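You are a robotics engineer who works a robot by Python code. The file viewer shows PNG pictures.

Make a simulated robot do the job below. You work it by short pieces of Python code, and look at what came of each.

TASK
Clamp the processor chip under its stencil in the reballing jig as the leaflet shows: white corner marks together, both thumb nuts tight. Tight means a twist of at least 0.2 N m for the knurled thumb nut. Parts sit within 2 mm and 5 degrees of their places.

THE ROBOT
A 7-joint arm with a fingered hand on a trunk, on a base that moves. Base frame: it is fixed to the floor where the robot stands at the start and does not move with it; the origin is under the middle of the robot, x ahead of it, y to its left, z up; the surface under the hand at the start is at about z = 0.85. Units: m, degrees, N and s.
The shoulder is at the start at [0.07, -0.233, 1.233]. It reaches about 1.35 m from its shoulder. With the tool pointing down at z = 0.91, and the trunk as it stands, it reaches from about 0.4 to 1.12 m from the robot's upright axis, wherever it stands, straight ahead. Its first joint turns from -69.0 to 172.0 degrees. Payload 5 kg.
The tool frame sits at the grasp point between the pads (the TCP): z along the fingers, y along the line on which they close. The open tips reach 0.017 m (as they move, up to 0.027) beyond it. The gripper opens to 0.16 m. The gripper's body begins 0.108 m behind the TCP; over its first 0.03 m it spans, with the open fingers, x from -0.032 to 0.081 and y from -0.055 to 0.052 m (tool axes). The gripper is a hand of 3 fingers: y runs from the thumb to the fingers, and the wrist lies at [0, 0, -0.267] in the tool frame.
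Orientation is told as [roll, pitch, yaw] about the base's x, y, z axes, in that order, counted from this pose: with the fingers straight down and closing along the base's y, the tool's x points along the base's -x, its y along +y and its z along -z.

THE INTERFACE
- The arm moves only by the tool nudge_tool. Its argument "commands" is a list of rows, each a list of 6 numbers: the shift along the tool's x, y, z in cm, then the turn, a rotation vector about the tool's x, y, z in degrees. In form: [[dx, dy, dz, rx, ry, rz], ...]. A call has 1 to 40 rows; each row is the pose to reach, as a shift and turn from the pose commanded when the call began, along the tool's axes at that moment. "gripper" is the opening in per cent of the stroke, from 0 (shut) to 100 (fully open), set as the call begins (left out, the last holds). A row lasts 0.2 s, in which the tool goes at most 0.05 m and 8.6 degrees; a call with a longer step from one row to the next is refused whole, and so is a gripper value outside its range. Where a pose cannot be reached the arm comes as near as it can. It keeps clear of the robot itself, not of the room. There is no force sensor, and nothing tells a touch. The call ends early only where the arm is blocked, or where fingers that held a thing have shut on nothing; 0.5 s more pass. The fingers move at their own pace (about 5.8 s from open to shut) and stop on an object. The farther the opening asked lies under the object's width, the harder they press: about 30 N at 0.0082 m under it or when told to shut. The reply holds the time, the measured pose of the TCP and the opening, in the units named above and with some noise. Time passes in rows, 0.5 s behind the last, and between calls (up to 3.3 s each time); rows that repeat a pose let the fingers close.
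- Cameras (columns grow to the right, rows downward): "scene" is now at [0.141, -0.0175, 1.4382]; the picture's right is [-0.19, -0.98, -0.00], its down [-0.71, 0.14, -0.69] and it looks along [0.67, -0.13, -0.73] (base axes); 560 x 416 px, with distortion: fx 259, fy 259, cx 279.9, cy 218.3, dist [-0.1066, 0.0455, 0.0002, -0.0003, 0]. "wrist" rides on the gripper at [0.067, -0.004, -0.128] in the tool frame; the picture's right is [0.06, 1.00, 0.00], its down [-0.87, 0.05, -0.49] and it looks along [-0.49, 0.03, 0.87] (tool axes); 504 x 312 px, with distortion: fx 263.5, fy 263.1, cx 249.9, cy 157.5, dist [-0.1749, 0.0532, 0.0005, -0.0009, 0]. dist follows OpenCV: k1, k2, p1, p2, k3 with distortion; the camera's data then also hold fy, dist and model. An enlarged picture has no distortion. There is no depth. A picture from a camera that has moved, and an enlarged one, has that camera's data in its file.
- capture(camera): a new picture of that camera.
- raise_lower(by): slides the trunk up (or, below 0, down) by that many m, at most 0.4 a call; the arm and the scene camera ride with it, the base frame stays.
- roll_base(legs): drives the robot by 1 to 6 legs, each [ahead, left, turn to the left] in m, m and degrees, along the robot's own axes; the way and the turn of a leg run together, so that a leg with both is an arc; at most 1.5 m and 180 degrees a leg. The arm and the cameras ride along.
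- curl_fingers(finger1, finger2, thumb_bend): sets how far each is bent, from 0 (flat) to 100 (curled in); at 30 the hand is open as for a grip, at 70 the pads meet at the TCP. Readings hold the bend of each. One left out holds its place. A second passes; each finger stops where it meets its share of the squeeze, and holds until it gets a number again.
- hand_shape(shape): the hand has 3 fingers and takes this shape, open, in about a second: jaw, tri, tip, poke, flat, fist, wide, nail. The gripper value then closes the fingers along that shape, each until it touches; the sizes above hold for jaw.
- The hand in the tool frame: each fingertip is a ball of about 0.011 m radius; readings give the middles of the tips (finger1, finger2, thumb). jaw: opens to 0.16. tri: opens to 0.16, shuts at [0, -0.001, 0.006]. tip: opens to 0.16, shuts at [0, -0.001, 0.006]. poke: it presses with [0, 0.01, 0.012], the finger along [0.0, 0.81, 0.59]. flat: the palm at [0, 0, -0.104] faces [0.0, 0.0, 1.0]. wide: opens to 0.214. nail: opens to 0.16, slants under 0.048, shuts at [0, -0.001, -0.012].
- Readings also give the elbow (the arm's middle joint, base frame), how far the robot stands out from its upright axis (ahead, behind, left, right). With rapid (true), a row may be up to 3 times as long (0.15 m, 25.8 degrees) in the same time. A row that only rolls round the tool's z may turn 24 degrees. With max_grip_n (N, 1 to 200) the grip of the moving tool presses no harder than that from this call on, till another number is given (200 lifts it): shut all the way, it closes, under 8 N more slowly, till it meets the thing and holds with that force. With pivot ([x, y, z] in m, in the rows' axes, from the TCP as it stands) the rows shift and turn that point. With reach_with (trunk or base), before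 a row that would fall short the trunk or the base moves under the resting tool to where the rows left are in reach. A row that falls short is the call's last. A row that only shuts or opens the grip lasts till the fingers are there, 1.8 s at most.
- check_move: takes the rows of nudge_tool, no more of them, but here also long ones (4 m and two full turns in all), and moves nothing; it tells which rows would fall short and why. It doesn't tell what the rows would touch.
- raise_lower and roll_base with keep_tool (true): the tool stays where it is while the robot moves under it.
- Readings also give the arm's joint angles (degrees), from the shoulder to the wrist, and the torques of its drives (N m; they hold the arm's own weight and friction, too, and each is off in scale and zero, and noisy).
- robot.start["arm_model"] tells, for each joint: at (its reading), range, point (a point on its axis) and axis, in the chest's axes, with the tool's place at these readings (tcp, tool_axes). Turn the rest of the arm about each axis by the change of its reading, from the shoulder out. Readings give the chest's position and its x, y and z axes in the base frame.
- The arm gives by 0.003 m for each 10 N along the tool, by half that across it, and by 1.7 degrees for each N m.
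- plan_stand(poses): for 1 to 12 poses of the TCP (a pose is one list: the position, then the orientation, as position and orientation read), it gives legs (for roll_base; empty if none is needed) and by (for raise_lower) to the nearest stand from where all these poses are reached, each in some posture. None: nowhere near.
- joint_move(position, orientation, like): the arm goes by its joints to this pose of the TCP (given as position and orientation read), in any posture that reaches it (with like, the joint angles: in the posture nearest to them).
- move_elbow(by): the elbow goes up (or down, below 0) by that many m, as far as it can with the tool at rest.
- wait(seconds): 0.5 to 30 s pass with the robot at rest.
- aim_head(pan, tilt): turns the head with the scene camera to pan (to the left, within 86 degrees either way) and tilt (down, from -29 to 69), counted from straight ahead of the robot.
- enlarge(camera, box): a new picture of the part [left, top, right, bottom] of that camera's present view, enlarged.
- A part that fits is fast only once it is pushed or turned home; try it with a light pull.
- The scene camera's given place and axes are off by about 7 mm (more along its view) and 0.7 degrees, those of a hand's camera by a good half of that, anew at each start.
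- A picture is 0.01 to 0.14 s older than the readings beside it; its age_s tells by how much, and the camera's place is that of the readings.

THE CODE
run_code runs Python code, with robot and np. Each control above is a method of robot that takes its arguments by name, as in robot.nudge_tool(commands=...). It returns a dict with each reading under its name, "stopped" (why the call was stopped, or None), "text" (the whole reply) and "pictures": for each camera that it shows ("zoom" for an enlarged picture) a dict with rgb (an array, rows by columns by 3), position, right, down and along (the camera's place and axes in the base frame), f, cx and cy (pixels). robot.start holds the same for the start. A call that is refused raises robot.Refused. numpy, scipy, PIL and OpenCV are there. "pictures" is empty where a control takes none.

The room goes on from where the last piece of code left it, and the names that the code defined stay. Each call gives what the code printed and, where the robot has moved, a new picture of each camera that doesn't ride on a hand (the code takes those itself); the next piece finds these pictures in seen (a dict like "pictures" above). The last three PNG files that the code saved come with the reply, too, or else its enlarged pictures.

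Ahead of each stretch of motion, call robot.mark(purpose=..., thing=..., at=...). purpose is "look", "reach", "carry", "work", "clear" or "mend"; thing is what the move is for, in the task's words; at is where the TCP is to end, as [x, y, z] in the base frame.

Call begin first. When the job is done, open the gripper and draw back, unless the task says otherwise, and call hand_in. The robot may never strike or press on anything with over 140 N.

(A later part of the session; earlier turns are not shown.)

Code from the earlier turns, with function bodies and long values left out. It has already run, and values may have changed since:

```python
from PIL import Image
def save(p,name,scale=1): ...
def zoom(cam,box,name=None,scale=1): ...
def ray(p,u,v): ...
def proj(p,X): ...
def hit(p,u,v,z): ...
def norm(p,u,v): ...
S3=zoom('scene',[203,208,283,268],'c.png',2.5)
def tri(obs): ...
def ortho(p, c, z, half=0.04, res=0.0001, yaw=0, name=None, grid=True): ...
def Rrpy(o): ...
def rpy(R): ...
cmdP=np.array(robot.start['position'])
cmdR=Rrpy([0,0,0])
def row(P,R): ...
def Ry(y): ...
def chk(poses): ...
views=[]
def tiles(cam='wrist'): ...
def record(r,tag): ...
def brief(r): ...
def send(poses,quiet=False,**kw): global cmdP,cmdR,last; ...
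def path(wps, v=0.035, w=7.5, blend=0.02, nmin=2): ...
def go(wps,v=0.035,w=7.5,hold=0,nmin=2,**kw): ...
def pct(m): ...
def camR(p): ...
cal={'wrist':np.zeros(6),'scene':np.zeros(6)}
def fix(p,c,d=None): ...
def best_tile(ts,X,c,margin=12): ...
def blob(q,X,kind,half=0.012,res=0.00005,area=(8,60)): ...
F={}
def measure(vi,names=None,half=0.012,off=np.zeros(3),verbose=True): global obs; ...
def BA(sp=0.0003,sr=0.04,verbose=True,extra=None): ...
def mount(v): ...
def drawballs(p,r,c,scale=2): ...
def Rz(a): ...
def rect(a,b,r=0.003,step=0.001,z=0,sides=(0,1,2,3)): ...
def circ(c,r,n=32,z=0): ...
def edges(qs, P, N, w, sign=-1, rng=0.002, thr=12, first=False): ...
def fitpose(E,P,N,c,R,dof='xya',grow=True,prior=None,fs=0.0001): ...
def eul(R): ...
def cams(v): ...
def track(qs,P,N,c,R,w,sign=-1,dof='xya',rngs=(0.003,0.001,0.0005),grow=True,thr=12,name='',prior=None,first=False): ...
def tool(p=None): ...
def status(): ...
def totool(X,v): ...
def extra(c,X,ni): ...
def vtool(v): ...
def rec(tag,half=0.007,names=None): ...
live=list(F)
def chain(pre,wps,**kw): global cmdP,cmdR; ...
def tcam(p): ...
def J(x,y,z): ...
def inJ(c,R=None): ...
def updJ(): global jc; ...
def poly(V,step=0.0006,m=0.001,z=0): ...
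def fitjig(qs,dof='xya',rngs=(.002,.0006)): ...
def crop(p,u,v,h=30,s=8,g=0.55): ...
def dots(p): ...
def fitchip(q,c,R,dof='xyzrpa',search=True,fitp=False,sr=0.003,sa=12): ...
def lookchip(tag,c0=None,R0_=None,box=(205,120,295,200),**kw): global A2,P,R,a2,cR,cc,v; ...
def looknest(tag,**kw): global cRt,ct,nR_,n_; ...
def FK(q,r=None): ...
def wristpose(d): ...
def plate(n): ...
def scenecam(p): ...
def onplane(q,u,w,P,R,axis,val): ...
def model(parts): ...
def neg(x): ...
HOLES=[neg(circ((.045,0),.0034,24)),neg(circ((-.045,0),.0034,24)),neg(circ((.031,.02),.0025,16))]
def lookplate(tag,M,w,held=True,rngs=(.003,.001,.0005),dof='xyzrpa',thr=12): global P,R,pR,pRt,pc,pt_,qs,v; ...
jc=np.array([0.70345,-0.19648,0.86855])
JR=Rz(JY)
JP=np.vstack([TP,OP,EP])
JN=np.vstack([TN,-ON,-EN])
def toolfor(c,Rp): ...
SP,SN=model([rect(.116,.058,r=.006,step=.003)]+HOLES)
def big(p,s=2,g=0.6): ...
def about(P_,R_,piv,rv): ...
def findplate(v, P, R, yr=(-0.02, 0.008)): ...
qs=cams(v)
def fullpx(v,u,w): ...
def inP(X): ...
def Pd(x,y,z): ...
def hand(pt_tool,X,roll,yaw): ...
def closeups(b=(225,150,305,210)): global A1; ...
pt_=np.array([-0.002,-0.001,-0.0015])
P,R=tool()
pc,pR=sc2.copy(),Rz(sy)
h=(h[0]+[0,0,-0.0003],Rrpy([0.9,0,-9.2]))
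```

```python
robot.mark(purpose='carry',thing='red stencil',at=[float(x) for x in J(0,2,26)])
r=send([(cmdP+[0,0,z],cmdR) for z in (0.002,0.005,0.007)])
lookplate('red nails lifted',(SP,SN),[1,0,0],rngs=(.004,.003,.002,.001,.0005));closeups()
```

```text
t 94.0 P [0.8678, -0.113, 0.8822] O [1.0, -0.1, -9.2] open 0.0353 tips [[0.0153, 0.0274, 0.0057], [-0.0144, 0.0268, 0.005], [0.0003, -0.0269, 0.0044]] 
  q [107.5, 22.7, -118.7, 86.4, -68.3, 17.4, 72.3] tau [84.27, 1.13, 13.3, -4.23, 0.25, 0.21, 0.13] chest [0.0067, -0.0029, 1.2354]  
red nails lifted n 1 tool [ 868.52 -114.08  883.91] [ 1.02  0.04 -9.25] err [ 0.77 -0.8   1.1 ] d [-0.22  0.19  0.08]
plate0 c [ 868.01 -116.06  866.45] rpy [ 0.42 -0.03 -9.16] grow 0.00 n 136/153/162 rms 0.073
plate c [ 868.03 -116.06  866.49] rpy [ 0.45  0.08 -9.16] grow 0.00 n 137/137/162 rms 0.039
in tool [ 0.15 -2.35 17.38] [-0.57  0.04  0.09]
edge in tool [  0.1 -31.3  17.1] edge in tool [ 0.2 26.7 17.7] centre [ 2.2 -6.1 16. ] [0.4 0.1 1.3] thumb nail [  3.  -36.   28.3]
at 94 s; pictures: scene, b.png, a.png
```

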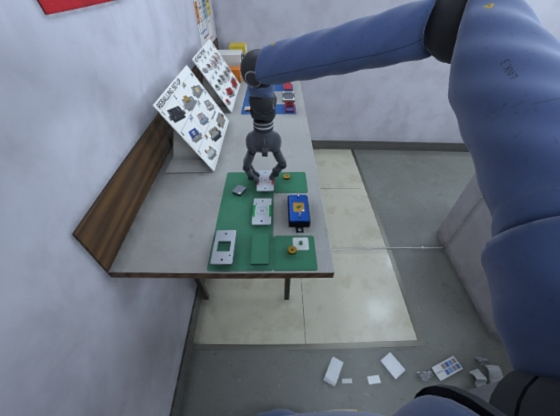

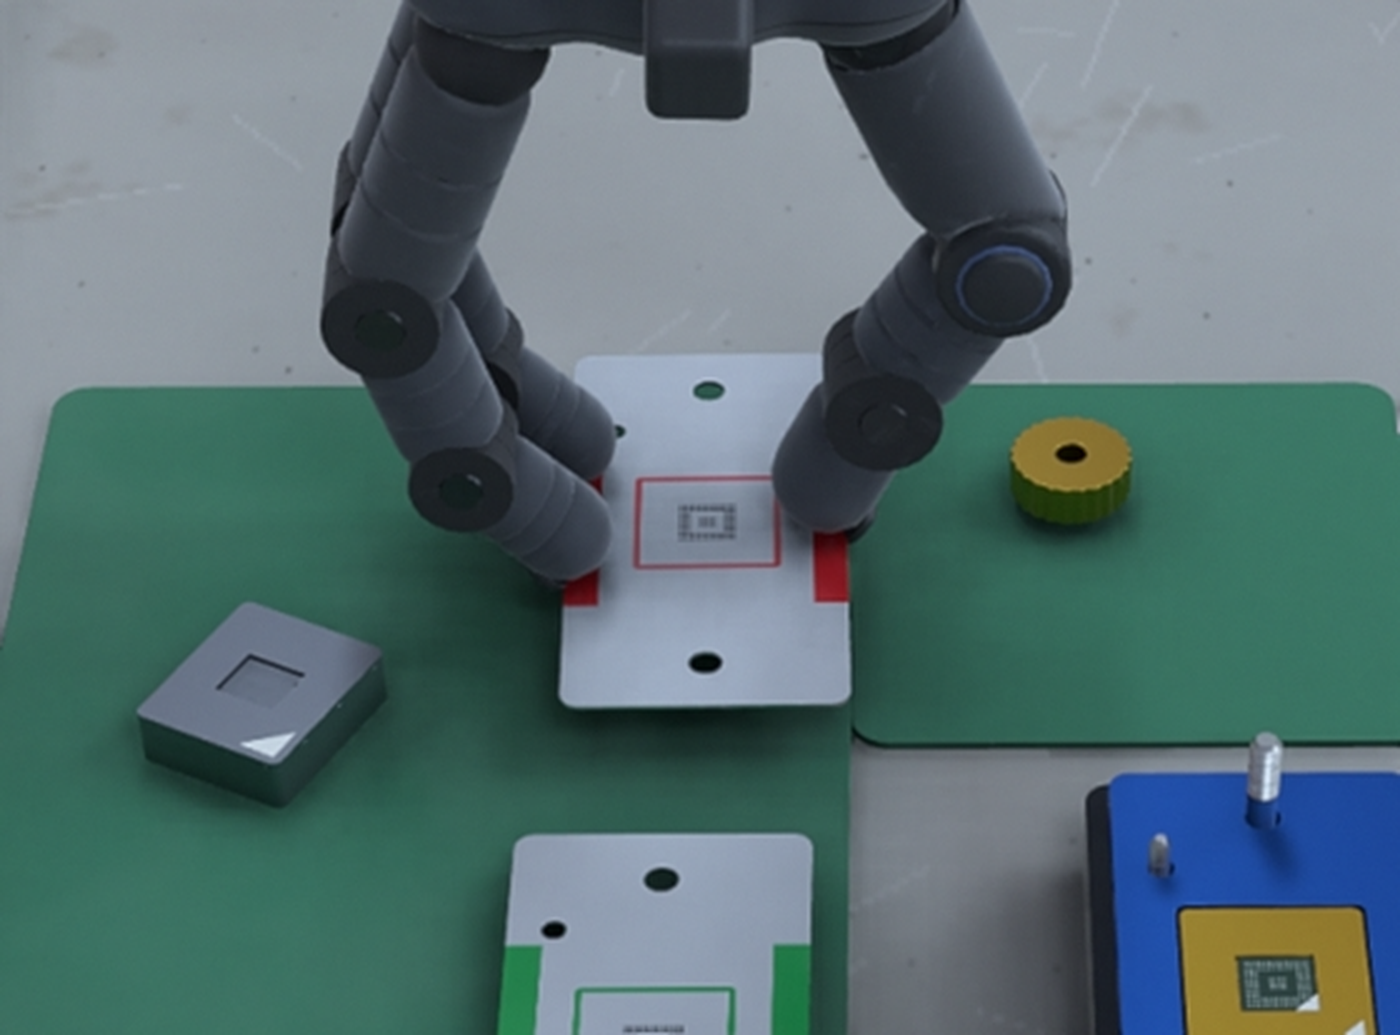

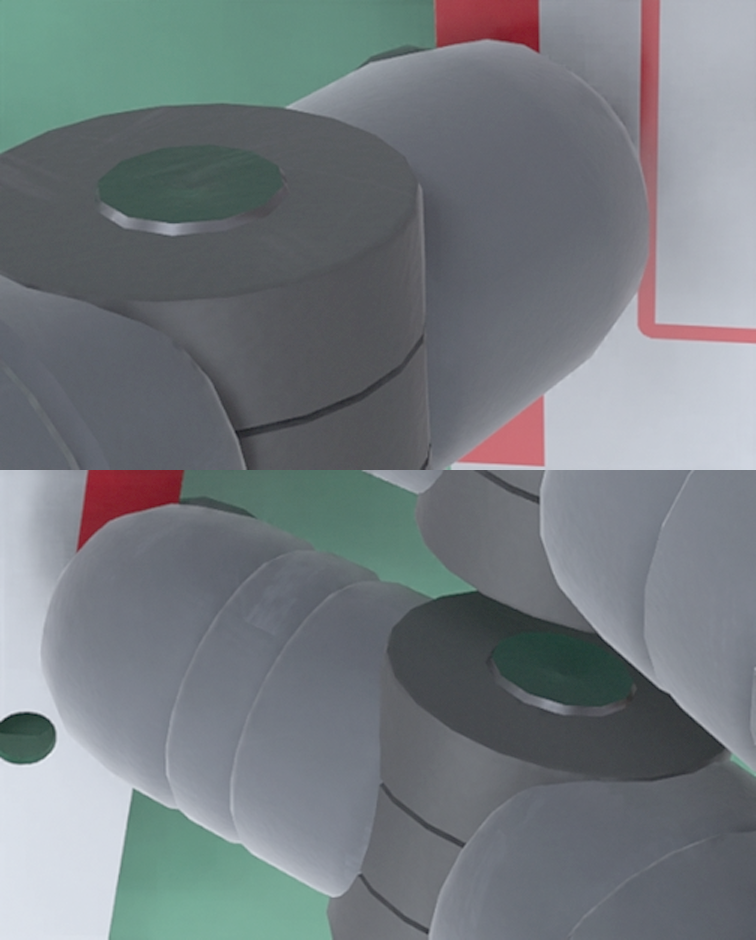

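```python
Pt,Rt=toolfor(J(0,0,30),JR);p0=cmdP.copy()
r=go([(p0+[-0.012,-0.006,0.046],Rt),(Pt+[0.008,0.005,0.013],Rt),(Pt+[-0.0006,0,0],Rt)],v=0.028)
lookplate('red over jig',(SP,SN),[1,0,0]);print(inJ(pc,pR))
def jigref():
    kk=JP[:,0]<-0.052;j,jR=track(qs,JP[kk],JN[kk],jc,JR,[1/3]*3,dof='xy',name='jig',rngs=(.0015,.0005),grow=False);return j
j=jigref()
A1=zoom('scene',[260,175,340,235],'b.png',2.5)
Z1=zoom('wrist',[215,35,299,87]);Z2=zoom('wrist',[203,170,287,222]);Image.fromarray(np.vstack([big(Z1,1.5),big(Z2,1.5)])).save('c.png')
```

```text
t 96.7 P [0.7023, -0.1946, 0.9148] O [0.3, 0.0, -10.5] open 0.0353 tips [[0.0153, 0.0274, 0.0057], [-0.0144, 0.0268, 0.005], [0.0003, -0.0269, 0.0044]] 
  q [113.7, 38.0, -117.6, 113.9, -70.8, 11.6, 84.0] tau [68.17, -4.31, 13.83, -2.63, -0.05, 0.28, 0.25] chest [0.0058, -0.0041, 1.2349]  
red over jig n 2 tool [ 702.88 -194.16  915.66] [  0.42   0.02 -10.44] err [-0.5   0.21 -0.29] d [0.05 0.39 0.2 ]
plate0 c [ 702.24 -196.43  898.27] rpy [ -0.15   0.07 -10.39] grow 0.00 n 121/150/162 rms 0.060
plate c [ 702.26 -196.45  898.18] rpy [  0.03  -0.04 -10.39] grow -0.01 n 126/135/162 rms 0.052
in tool [ 0.19 -2.49 17.46] [-0.39 -0.06  0.06]
[-1.18 -0.19 29.63] [ 0.03 -0.04  0.08]
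jig c [ 704.13 -194.06  868.55] rpy [  0.     0.   -10.47] grow 0.00 n 12/12/16 rms 0.061
at 97 s; pictures: scene, a.png, b.png, c.png
```

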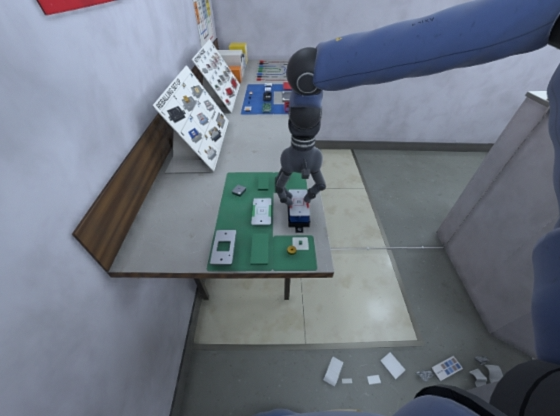

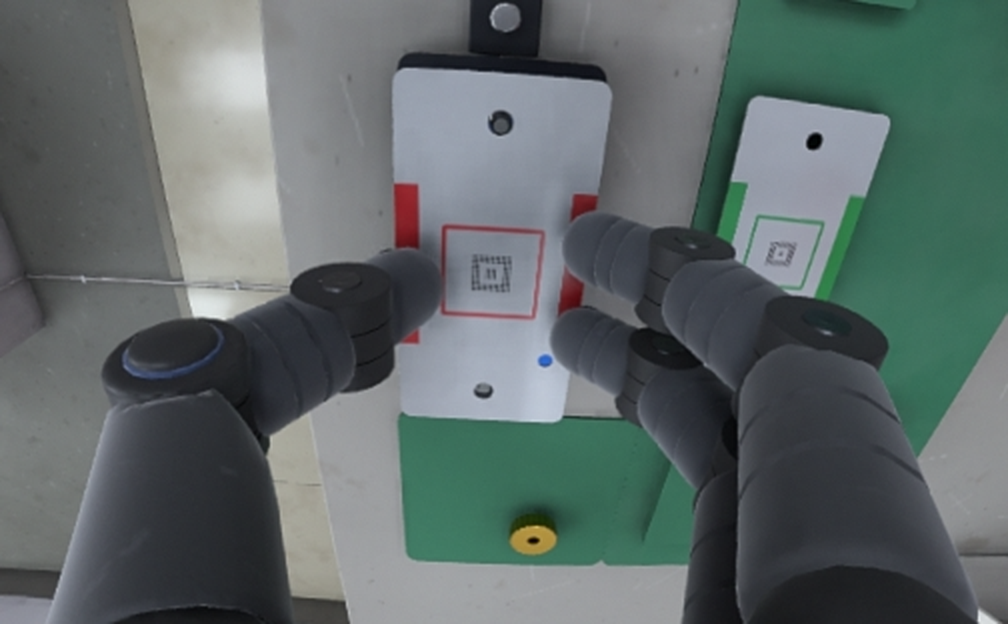

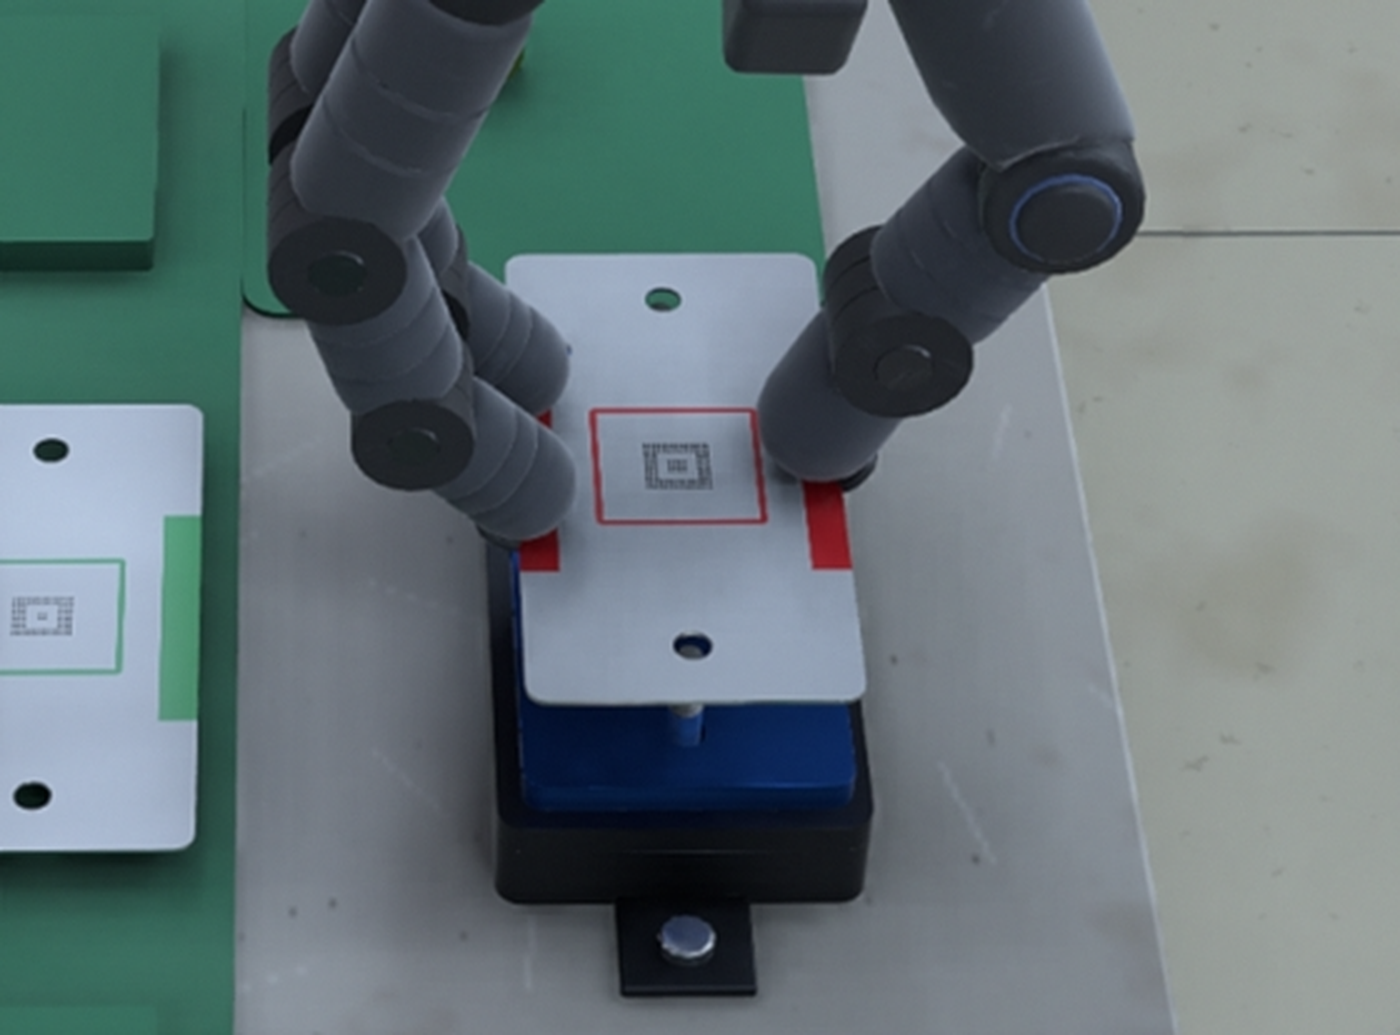

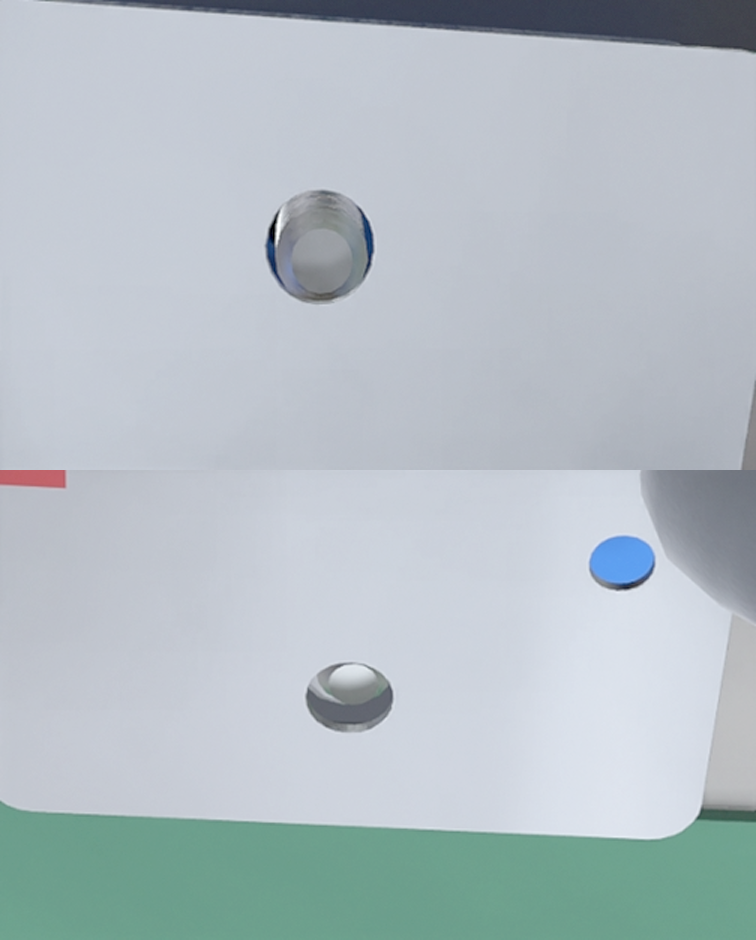

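```python
p1=cmdP+JR@np.array([0.0009,0.0003,-0.001])
r=send([(p1,cmdR)]+[(p1+[0,0,-z],cmdR) for z in (0.001,0.003,0.0055,0.008)])
SP2,SN2=rect(.116,.058,r=.006,step=.002)
lookplate('red on studs',(SP2,SN2),[1,0,0],rngs=(.001,.001,.0005));print(inJ(pc,pR))
A1=zoom('scene',[260,175,340,235],'b.png',2.5)
Z1=zoom('wrist',[215,35,299,87]);Z2=zoom('wrist',[203,170,287,222]);Image.fromarray(np.vstack([big(Z1,1.5),big(Z2,1.5)])).save('c.png')
```

```text
t 97.9 P [0.7053, -0.195, 0.9087] O [0.3, 0.1, -10.5] open 0.035 tips [[0.015, 0.0253, 0.0057], [-0.0144, 0.0268, 0.005], [0.0003, -0.0269, 0.0044]] 
  q [113.0, 37.8, -117.8, 113.6, -70.6, 11.1, 83.9] tau [68.3, -4.99, 13.54, -0.85, 0.19, 0.1, 0.23] chest [0.0059, -0.0042, 1.2349]  
red on studs n 2 tool [ 704.38 -193.7   906.98] [  0.4   -0.02 -10.54] err [0.05 0.54 0.03] d [-0.84 -0.9   0.61]
plate0 c [ 703.77 -196.41  889.5 ] rpy [  0.    -0.09 -10.5 ] grow 0.00 n 96/112/150 rms 0.082
plate c [ 703.58 -196.37  890.03] rpy [ -0.13   0.04 -10.49] grow -0.09 n 100/112/150 rms 0.070
in tool [ 0.3  -2.89 16.93] [-0.52  0.06  0.05]
[ 0.11  0.13 21.48] [-0.13  0.04 -0.02]
at 98 s; pictures: scene, a.png, b.png, c.png
```

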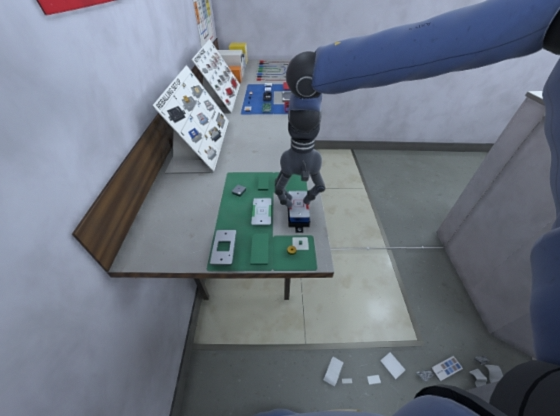

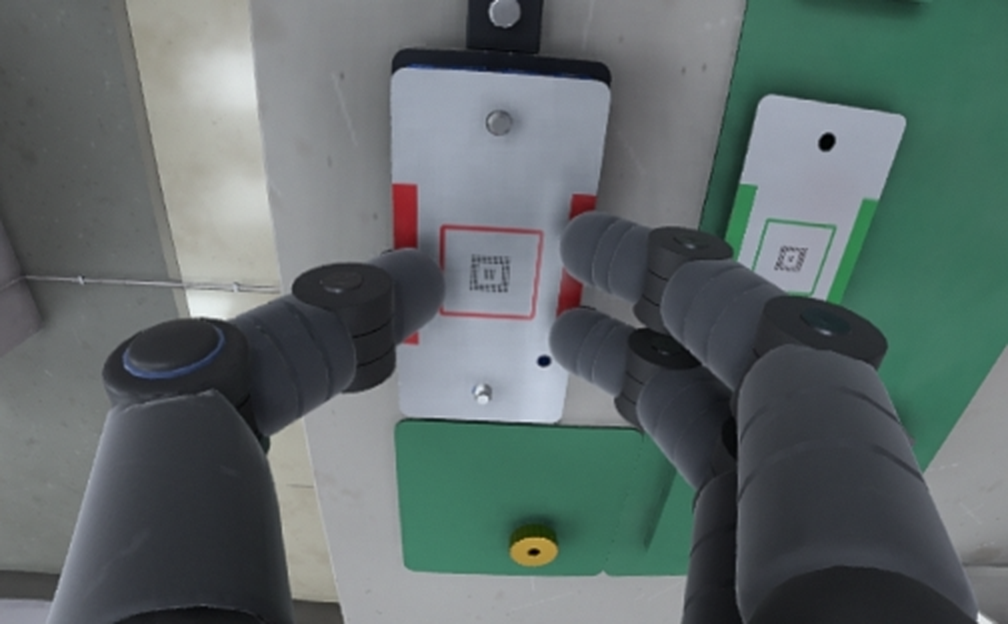

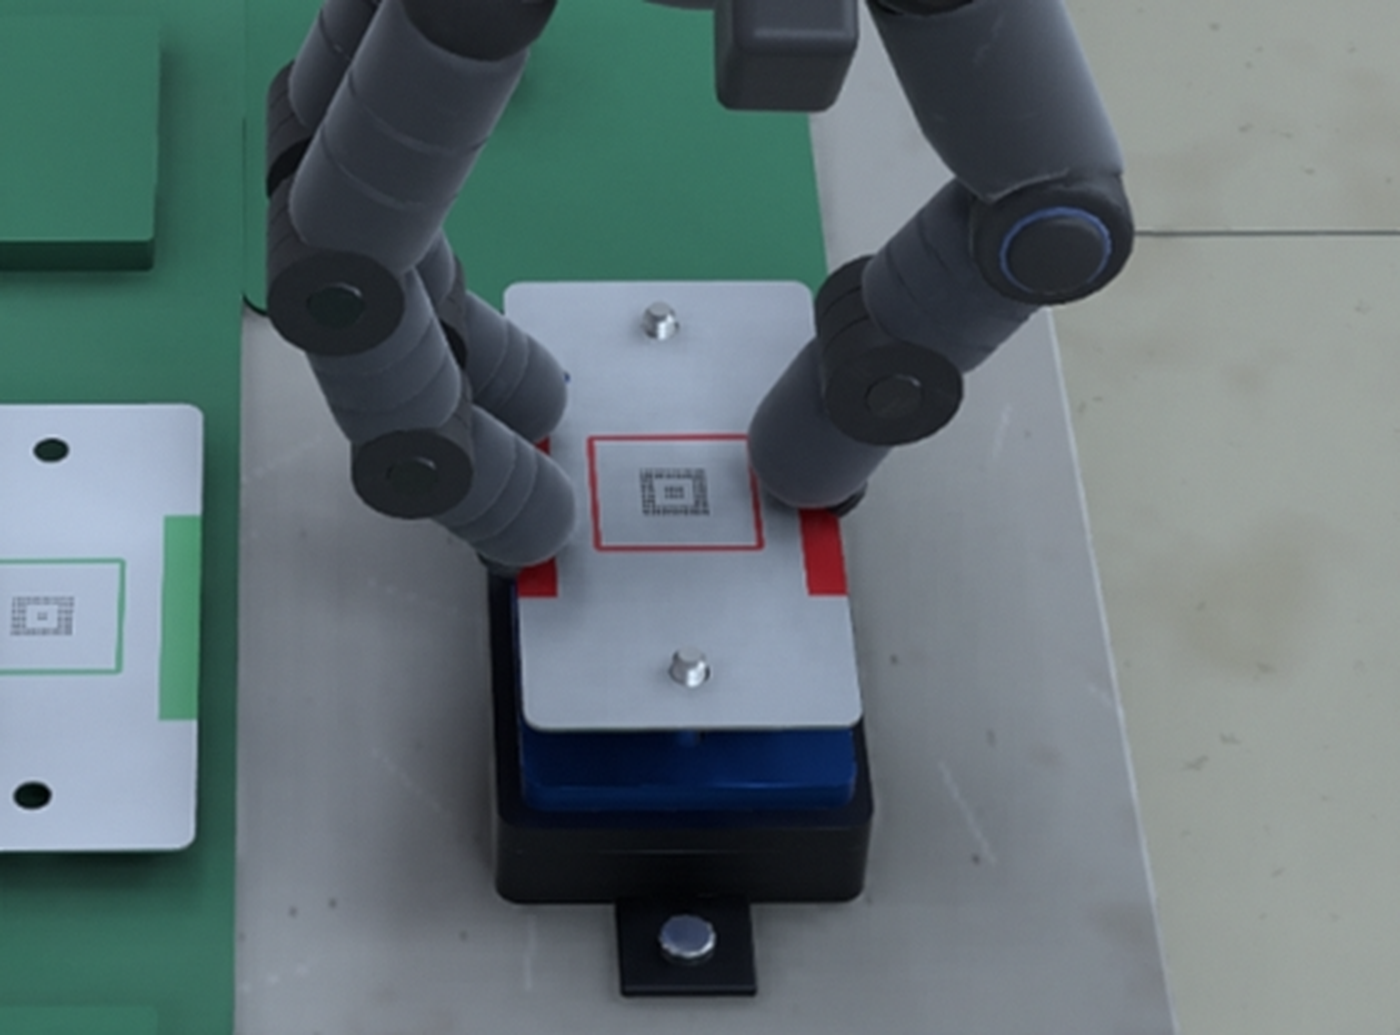

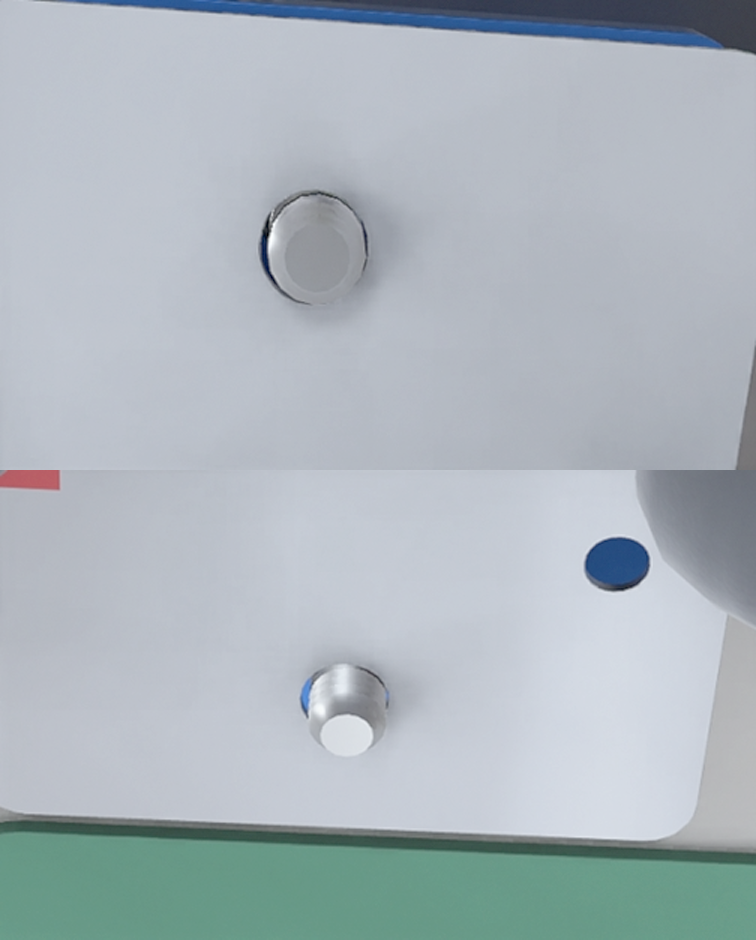

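```python
p1=cmdP.copy()
r=send([(p1+[0,0,-z],cmdR) for z in (0.002,0.0055,0.0085,0.011,0.0128)])
lookplate('red down',(SP2,SN2),[1,0,0],rngs=(.001,.001,.0005));print(inJ(pc,pR))
if pc[2]-jc[2]<0.0105:
    robot.mark(purpose='clear',thing='red stencil',at=[float(x) for x in cmdP+[0,0,0.04]])
    r=send([(cmdP,cmdR)],gripper=pct(0.048),max_grip_n=15)
    pc=J(0,0,7);pR=JR
    lookplate('red released',(SP2,SN2),[1,0,0],held=False,rngs=(.001,.001,.0005));print(inJ(pc,pR))
A1=zoom('scene',[260,175,340,235],'b.png',2.5)
```

```text
t 99.2 P [0.7048, -0.194, 0.895] O [0.3, 0.0, -10.5] open 0.0349 tips [[0.015, 0.0253, 0.0057], [-0.0145, 0.0265, 0.0057], [0.0004, -0.0263, 0.0041]] 
  q [112.0, 37.8, -118.0, 113.5, -70.1, 10.1, 83.8] tau [68.36, -4.51, 14.55, -1.92, 0.14, 0.41, 0.18] chest [0.0058, -0.0041, 1.2349]  
red down n 2 tool [ 704.34 -193.78  895.49] [  0.36   0.07 -10.47] err [0.01 0.46 1.34] d [ 0.51 -0.32 -0.05]
plate0 c [ 703.52 -196.74  878.54] rpy [ -0.16   0.13 -10.41] grow 0.00 n 109/117/150 rms 0.055
plate c [ 703.62 -196.75  878.25] rpy [ -0.16   0.09 -10.41] grow 0.04 n 111/115/150 rms 0.034
in tool [ 0.14 -3.16 17.22] [-0.52  0.02  0.06]
[ 0.22 -0.24  9.7 ] [-0.16  0.09  0.06]
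t 100.2 P [0.7047, -0.194, 0.8953] O [0.3, 0.0, -10.5] open 0.0474 tips [[0.0148, 0.0348, 0.0082], [-0.0155, 0.0349, 0.0071], [0.0001, -0.0361, 0.005]] 
  q [112.0, 37.8, -117.9, 113.5, -70.1, 10.1, 83.8] tau [68.09, -4.23, 13.82, -2.2, 0.06, 0.18, -0.09] chest [0.0057, -0.0041, 1.2349]  
red released n 2 tool [ 704.28 -193.73  895.78] [  0.37   0.05 -10.49] err [-0.05  0.5   1.63] d [ 0.49 -0.35  0.02]
plate0 c [ 703.65 -195.77  875.55] rpy [  0.     0.   -10.42] grow 0.00 n 132/137/150 rms 0.043
plate c [ 703.58 -195.75  875.84] rpy [ -0.05   0.15 -10.42] grow -0.04 n 136/137/150 rms 0.058
in tool [ 0.3  -2.24 19.93] [-0.42  0.1   0.07]
[-0.01  0.74  7.29] [-0.05  0.15  0.05]
at 100 s; pictures: scene, a.png, b.png
```

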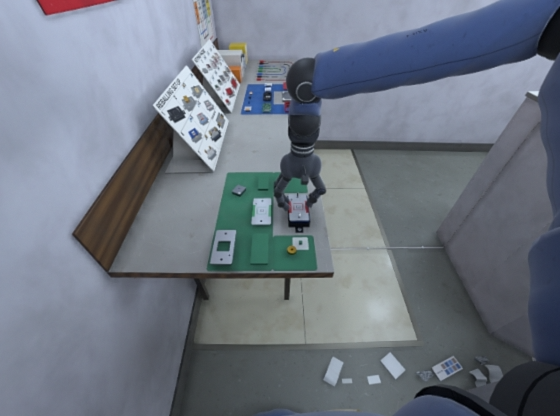

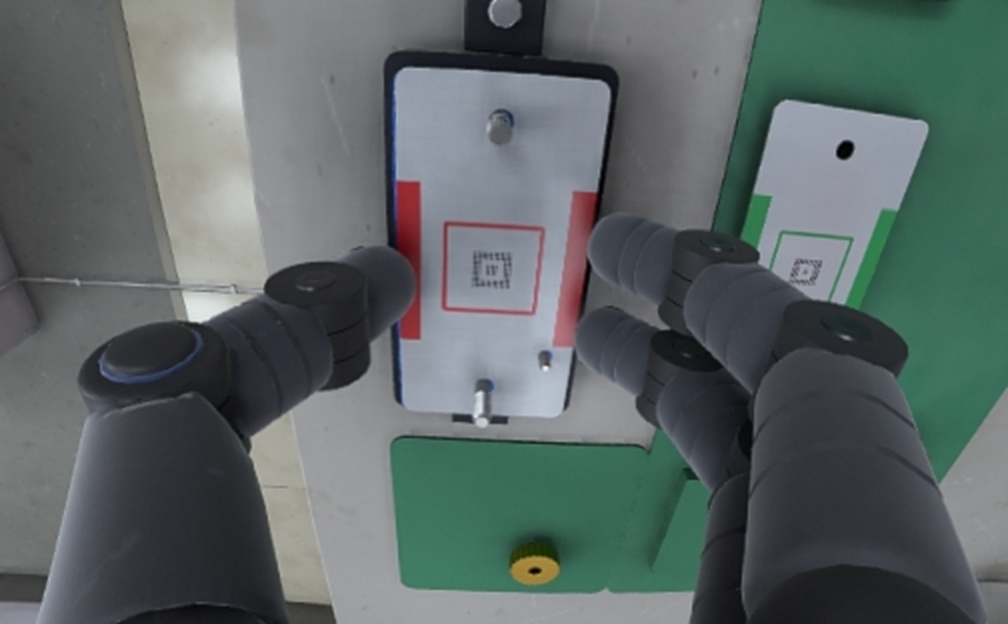

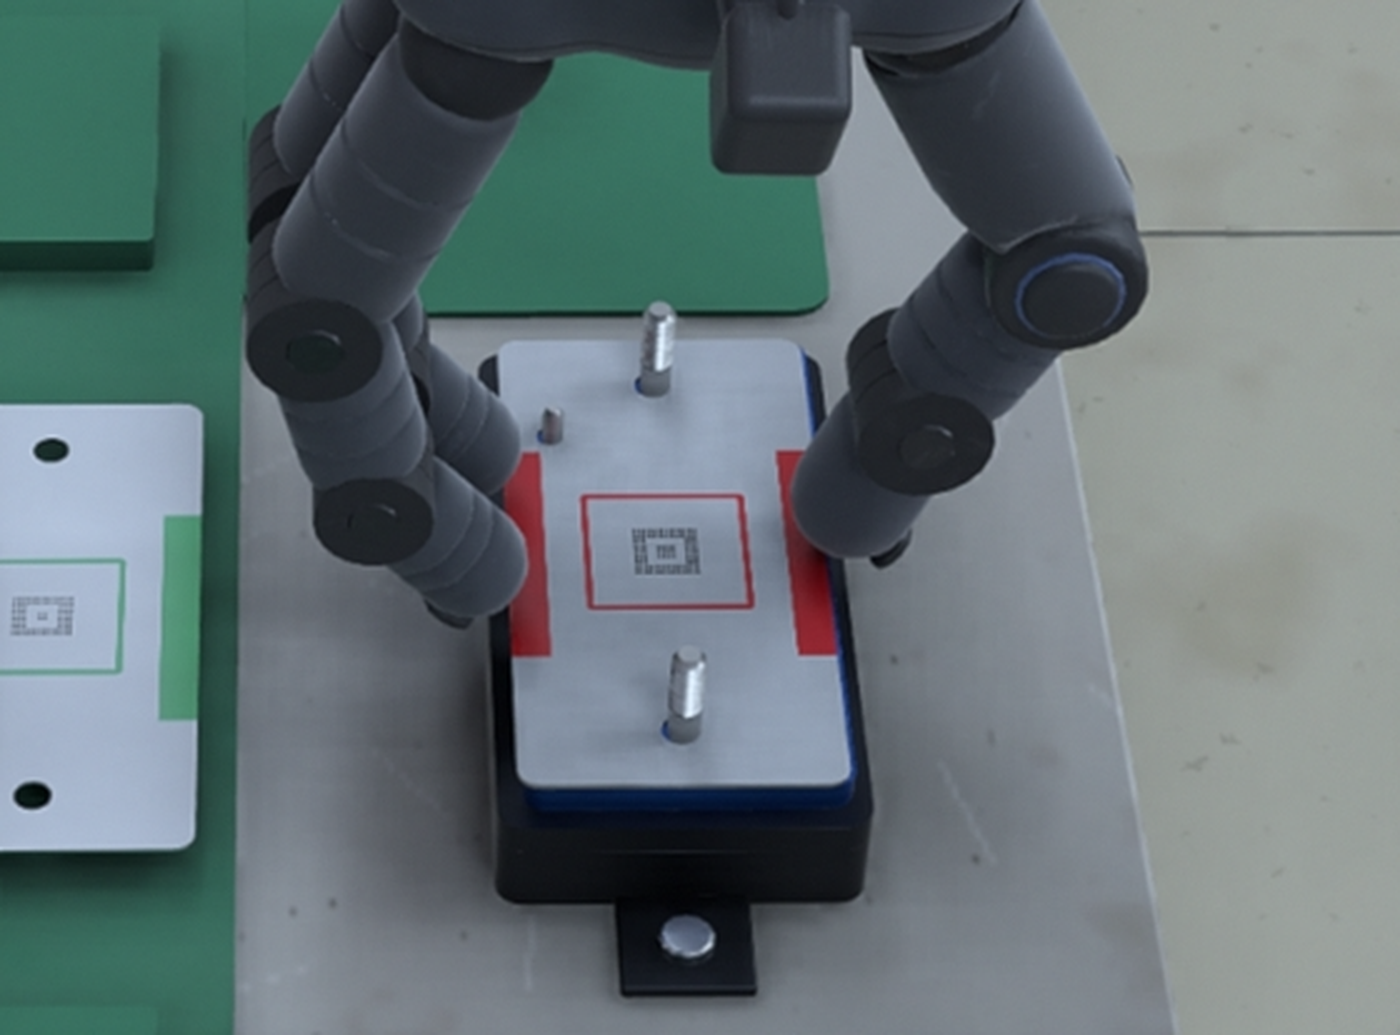

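```python
gc,gR=plate('grey');gy=eul(gR)[2];print(gc,gy)
robot.mark(purpose='reach',thing='grey top plate',at=[float(x) for x in gc+[0,0,0.004]])
p0=cmdP.copy()
r=go([(p0+[0,0,0.032],Ry(gy)),(gc+[0.012,-0.025,0.055],Ry(gy)),(gc+[-0.001,0,0.022],Ry(gy+0.2))],v=0.036,gripper=pct(0.070))
for s in ((0,2),(1,3)):
    track([fix(S3,cal['scene'])],*rect(.038,.038,r=.006,step=.002,sides=s),gc,gR,[1,0,0],sign=1,dof='x' if s[0]==0 else 'y',name='win')
GP,GN=model([rect(.116,.058,r=.006,step=.003)]+HOLES)
pc,pR=gc,gR@Rz(180)
lookplate('over grey',(GP,GN),[1,0,0],held=False)
```

```text
[0.5998 0.0413 0.8667] -10.409809305181366
t 102.9 P [0.5992, 0.0412, 0.8904] O [0.0, 0.1, -10.5] open 0.069 tips [[0.014, 0.0449, 0.0075], [-0.0146, 0.0446, 0.0067], [-0.0002, -0.0471, 0.0051]] 
  q [108.8, 16.5, -109.9, 118.8, -69.1, 8.8, 111.4] tau [69.07, 3.52, 12.99, -1.39, 0.04, -0.01, 0.05] chest [0.0055, -0.0031, 1.2339]  
win c [599.81  41.28 866.69] rpy [  0.     0.   -10.41] grow -0.42 n 17/17/26 rms 0.027
Traceback (most recent call last):
  File "code73", line 7, in <module>
    track([fix(S3,cal['scene'])],*rect(.038,.038,r=.006,step=.002,sides=s),gc,gR,[1,0,0],sign=1,dof='x' if s[0]==0 else 'y',name='win')
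    ~~~~~^^^^^^^^^^^^^^^^^^^^^^^^^^^^^^^^^^^^^^^^^^^^^^^^^^^^^^^^^^^^^^^^^^^^^^^^^^^^^^^^^^^^^^^^^^^^^^^^^^^^^^^^^^^^^^^^^^^^^^^^^^^^^^
  File "code13", line 47, in track
    E=edges(qs,c+P@R.T,N@R.T,w,sign,rng,thr,first);c,R,g,r=fitpose(E,P,N,c,R,dof,grow,prior)
                                                           ~~~~~~~^^^^^^^^^^^^^^^^^^^^^^^^^^
  File "code13", line 41, in fitpose
    s=least_squares(f,np.zeros(len(sel)+grow),loss='cauchy',f_scale=fs,x_scale=0.001,gtol=1e-15,xtol=1e-12,ftol=1e-12);c2,R2,g,_=un(s.x);r=f(s.x)[:len(E)]
  File "code13", line 38, in f
    c2,R2,g,d=un(x);o=(O-c2)@R2;dd=Dr@R2;X=o+dd*((Pi[:,2]-o[:,2])/dd[:,2])[:,None]
                       ~^~~
ValueError: operands could not be broadcast together with shapes (0,) (3,)
at 103 s; pictures: scene
```

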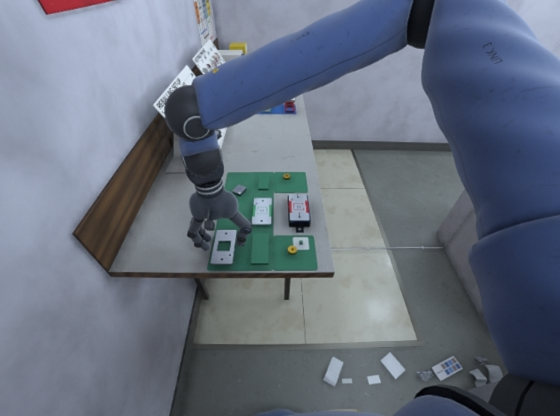

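```python
GP,GN=model([rect(.116,.058,r=.006,step=.003)]+HOLES)
pc,pR=gc,gR@Rz(180)
lookplate('over grey',(GP,GN),[1,0,0],held=False)
print(chk([(gc+[0,0,0.07],0),(gc+[0.05,-0.12,0.07],85),(J(0,0,45),169.5),(J(0,0,19),169.5)]))
print(chk([(F['nut2']+[0,0,0.06],90),(F['nut2']+[0,0,0.06],170),(F['nut2']+[0,0,0.007],200),(J(-45,0,45),200),(J(-45,0,35),230)]))
```

```text
over grey n 6 tool [598.78  40.89 890.91] [ -0.07   0.04 -10.51] err [-0.03 -0.39  2.22] d [-1.14  0.34  0.38]
plate0 c [599.93  41.28 866.69] rpy [  0.    0.  169.6] grow 0.00 n 162/162/162 rms 0.033
plate c [599.94  41.27 866.68] rpy [ -0.02  -0.04 169.6 ] grow -0.01 n 162/162/162 rms 0.030
in tool [-1.08  0.61 24.22] [  -0.09   -0.   -179.89]
every row is in reach
fingertips at the last pose, as now bent (base frame): [[0.71, -0.243, 0.882], [0.68, -0.238, 0.882], [0.712, -0.15, 0.883]]
would fall short: row 2, 3, 4, 5 (row 2: joint 5, 7 at its end (1 is at the shoulder); short by 0.0 m and 110.0 degrees; another posture of the arm reaches the last pose; with reach_with the robot looks for a place from which the rows are in reach)
fingertips at the last pose, as now bent (base frame): [[0.703, -0.206, 0.898], [0.684, -0.229, 0.898], [0.623, -0.158, 0.899]]
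at 103 s; pictures: scene, a.png
```

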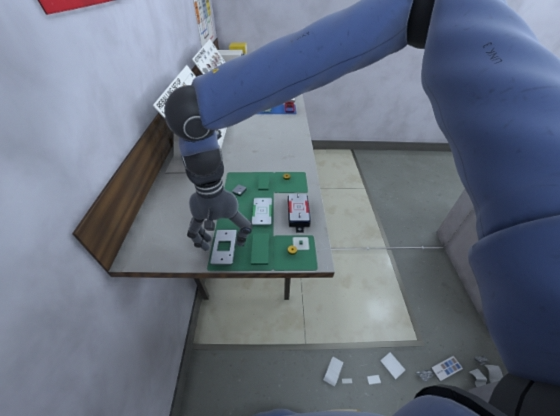

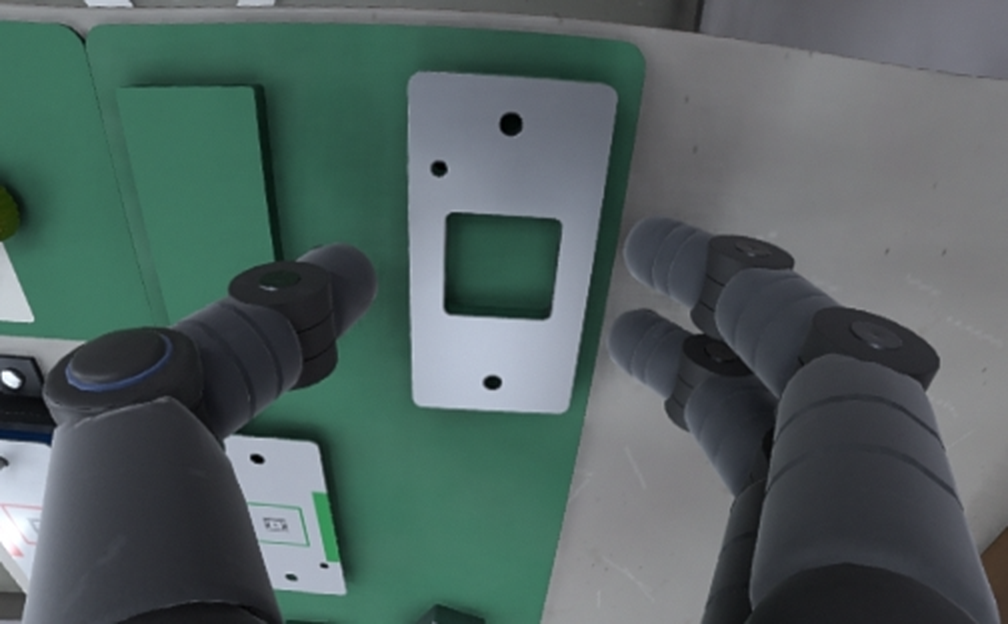

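```python
r=go([(cmdP+R@np.array([-0.0008,0.0008,0.0192]),cmdR)],v=0.010,quiet=True)
r=send([(cmdP,cmdR)],gripper=0,max_grip_n=16)
for n in('grey1','grey2','greyk'): live.remove(n)
lookplate('grey gripped',(GP,GN),[1,0,0],held=False)
robot.mark(purpose='carry',thing='grey top plate',at=[float(x) for x in J(0,0,20)])
r=go([(cmdP+[0,0,0.012],cmdR),(cmdP+[0.001,-0.002,0.022],Ry(-2))],v=0.012,w=6)
lookplate('grey lifted',(GP,GN),[1,0,0])
```

```text
t 105.4 P [0.6003, 0.0423, 0.8708] O [0.1, 0.1, -10.5] open 0.0542 tips [[0.0147, 0.0387, 0.0071], [-0.0153, 0.0388, 0.006], [-0.0003, -0.036, 0.004]] 
  q [107.1, 16.2, -110.7, 118.3, -68.5, 7.0, 110.9] tau [68.67, 2.95, 11.52, -1.38, -1.05, 0.43, 0.1] chest [0.0057, -0.0012, 1.2341]  
grey gripped n 1 tool [600.97  42.61 870.08] [  0.06   0.09 -10.51] err [1.25 0.7  0.6 ] d [-0.38 -0.92  0.18]
plate0 c [601.29  43.97 866.68] rpy [ -0.02  -0.04 169.58] grow 0.00 n 91/132/162 rms 0.072
plate c [601.38  44.14 866.49] rpy [  0.54  -0.01 169.52] grow -0.01 n 154/154/162 rms 0.040
in tool [-0.13  1.58  3.6 ] [   0.6     0.08 -179.97]
t 106.7 P [0.6013, 0.0404, 0.8915] O [0.0, 0.2, -2.2] open 0.0527 tips [[0.0145, 0.0375, 0.0054], [-0.0147, 0.038, 0.0066], [-0.0004, -0.0367, 0.0046]] 
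  q [109.4, 16.5, -110.6, 118.6, -68.3, 9.4, 102.7] tau [68.53, 2.09, 12.25, -2.79, -0.14, 0.42, 0.0] chest [0.0056, -0.0024, 1.2347]  
grey lifted n 1 tool [602.11  39.31 892.43] [-0.09  0.23 -2.16] err [ 1.38 -0.59  0.95] d [-0.17 -0.66 -0.07]
plate0 c [602.17  39.94 888.83] rpy [  0.68  -0.16 177.85] grow 0.00 n 139/160/162 rms 0.096
plate c [602.24  39.9  888.6 ] rpy [  0.02  -0.17 177.86] grow -0.03 n 152/154/162 rms 0.050
in tool [-0.13  0.6   3.83] [  -0.06    0.06 -179.98]
at 107 s; pictures: scene, a.png
```

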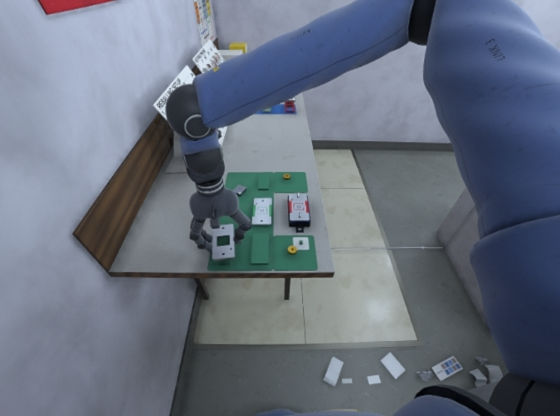

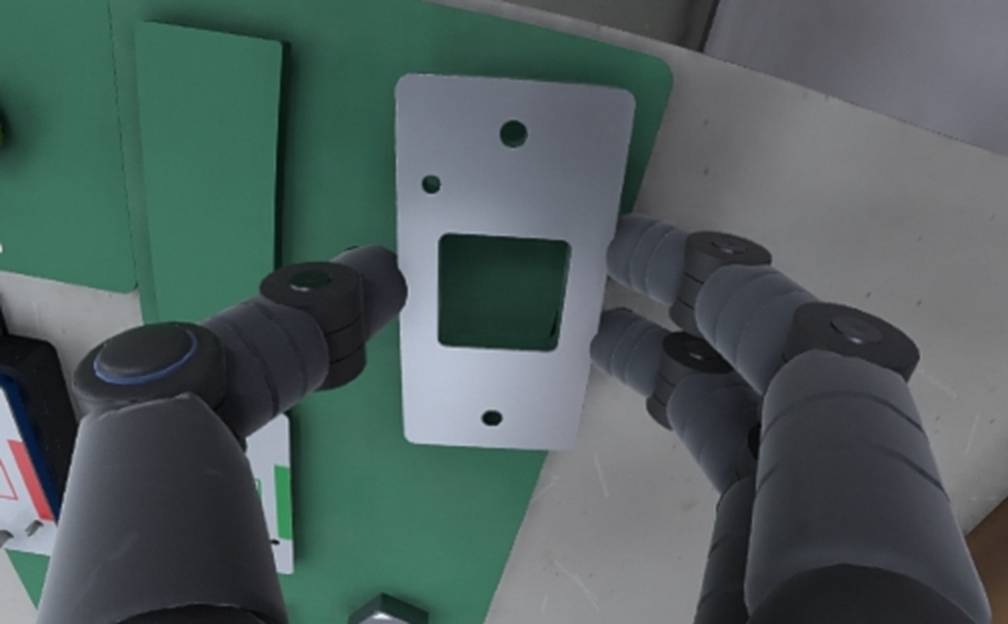

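```python
Pt,Rt=toolfor(J(0,0,37),JR);p0=cmdP.copy();print(rpy(Rt))
r=go([(p0+[0.015,-0.036,0.036],Ry(25)),((p0+Pt)/2+[0,0,0.033],Ry(84)),(Pt+[-0.004,0.008,0.02],Ry(160)),(Pt,Rt)],v=0.025,w=7.8)
lookplate('grey over jig',(GP,GN),[1,0,0],rngs=(.001,.001,.0005));print(inJ(pc,pR))
A1=zoom('scene',[260,175,340,235],'b.png',2.5)
Z1=zoom('wrist',[215,40,299,92]);Z2=zoom('wrist',[203,180,287,232]);Image.fromarray(np.vstack([big(Z1,1.5),big(Z2,1.5)])).save('c.png')
```

```text
[ -0.063    0.0613 169.5132]
t 112.2 P [0.7035, -0.1959, 0.9108] O [-0.1, 0.2, 169.2] open 0.0527 tips [[0.0145, 0.0375, 0.0054], [-0.0147, 0.038, 0.0066], [-0.0004, -0.0367, 0.0046]] 
  q [118.5, 35.4, -125.5, 114.3, -64.5, 13.2, -94.4] tau [66.82, -5.42, 12.86, -3.54, 0.12, 0.17, 0.04] chest [0.0053, -0.0046, 1.2329]  
grey over jig n 3 tool [ 704.16 -196.14  910.31] [ -0.14   0.23 169.22] err [ 0.48 -0.22  0.93] d [-0.42  0.28  0.09]
plate0 c [ 703.89 -196.72  906.48] rpy [  0.08  -0.17 -10.78] grow 0.00 n 137/144/162 rms 0.094
plate c [ 703.86 -196.69  906.3 ] rpy [  0.11  -0.15 -10.79] grow -0.05 n 140/143/162 rms 0.061
in tool [-0.21  0.61  4.  ] [ -0.03   0.08 179.99]
[ 0.44 -0.13 37.75] [ 0.11 -0.15 -0.32]
at 112 s; pictures: scene, a.png, b.png, c.png
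```

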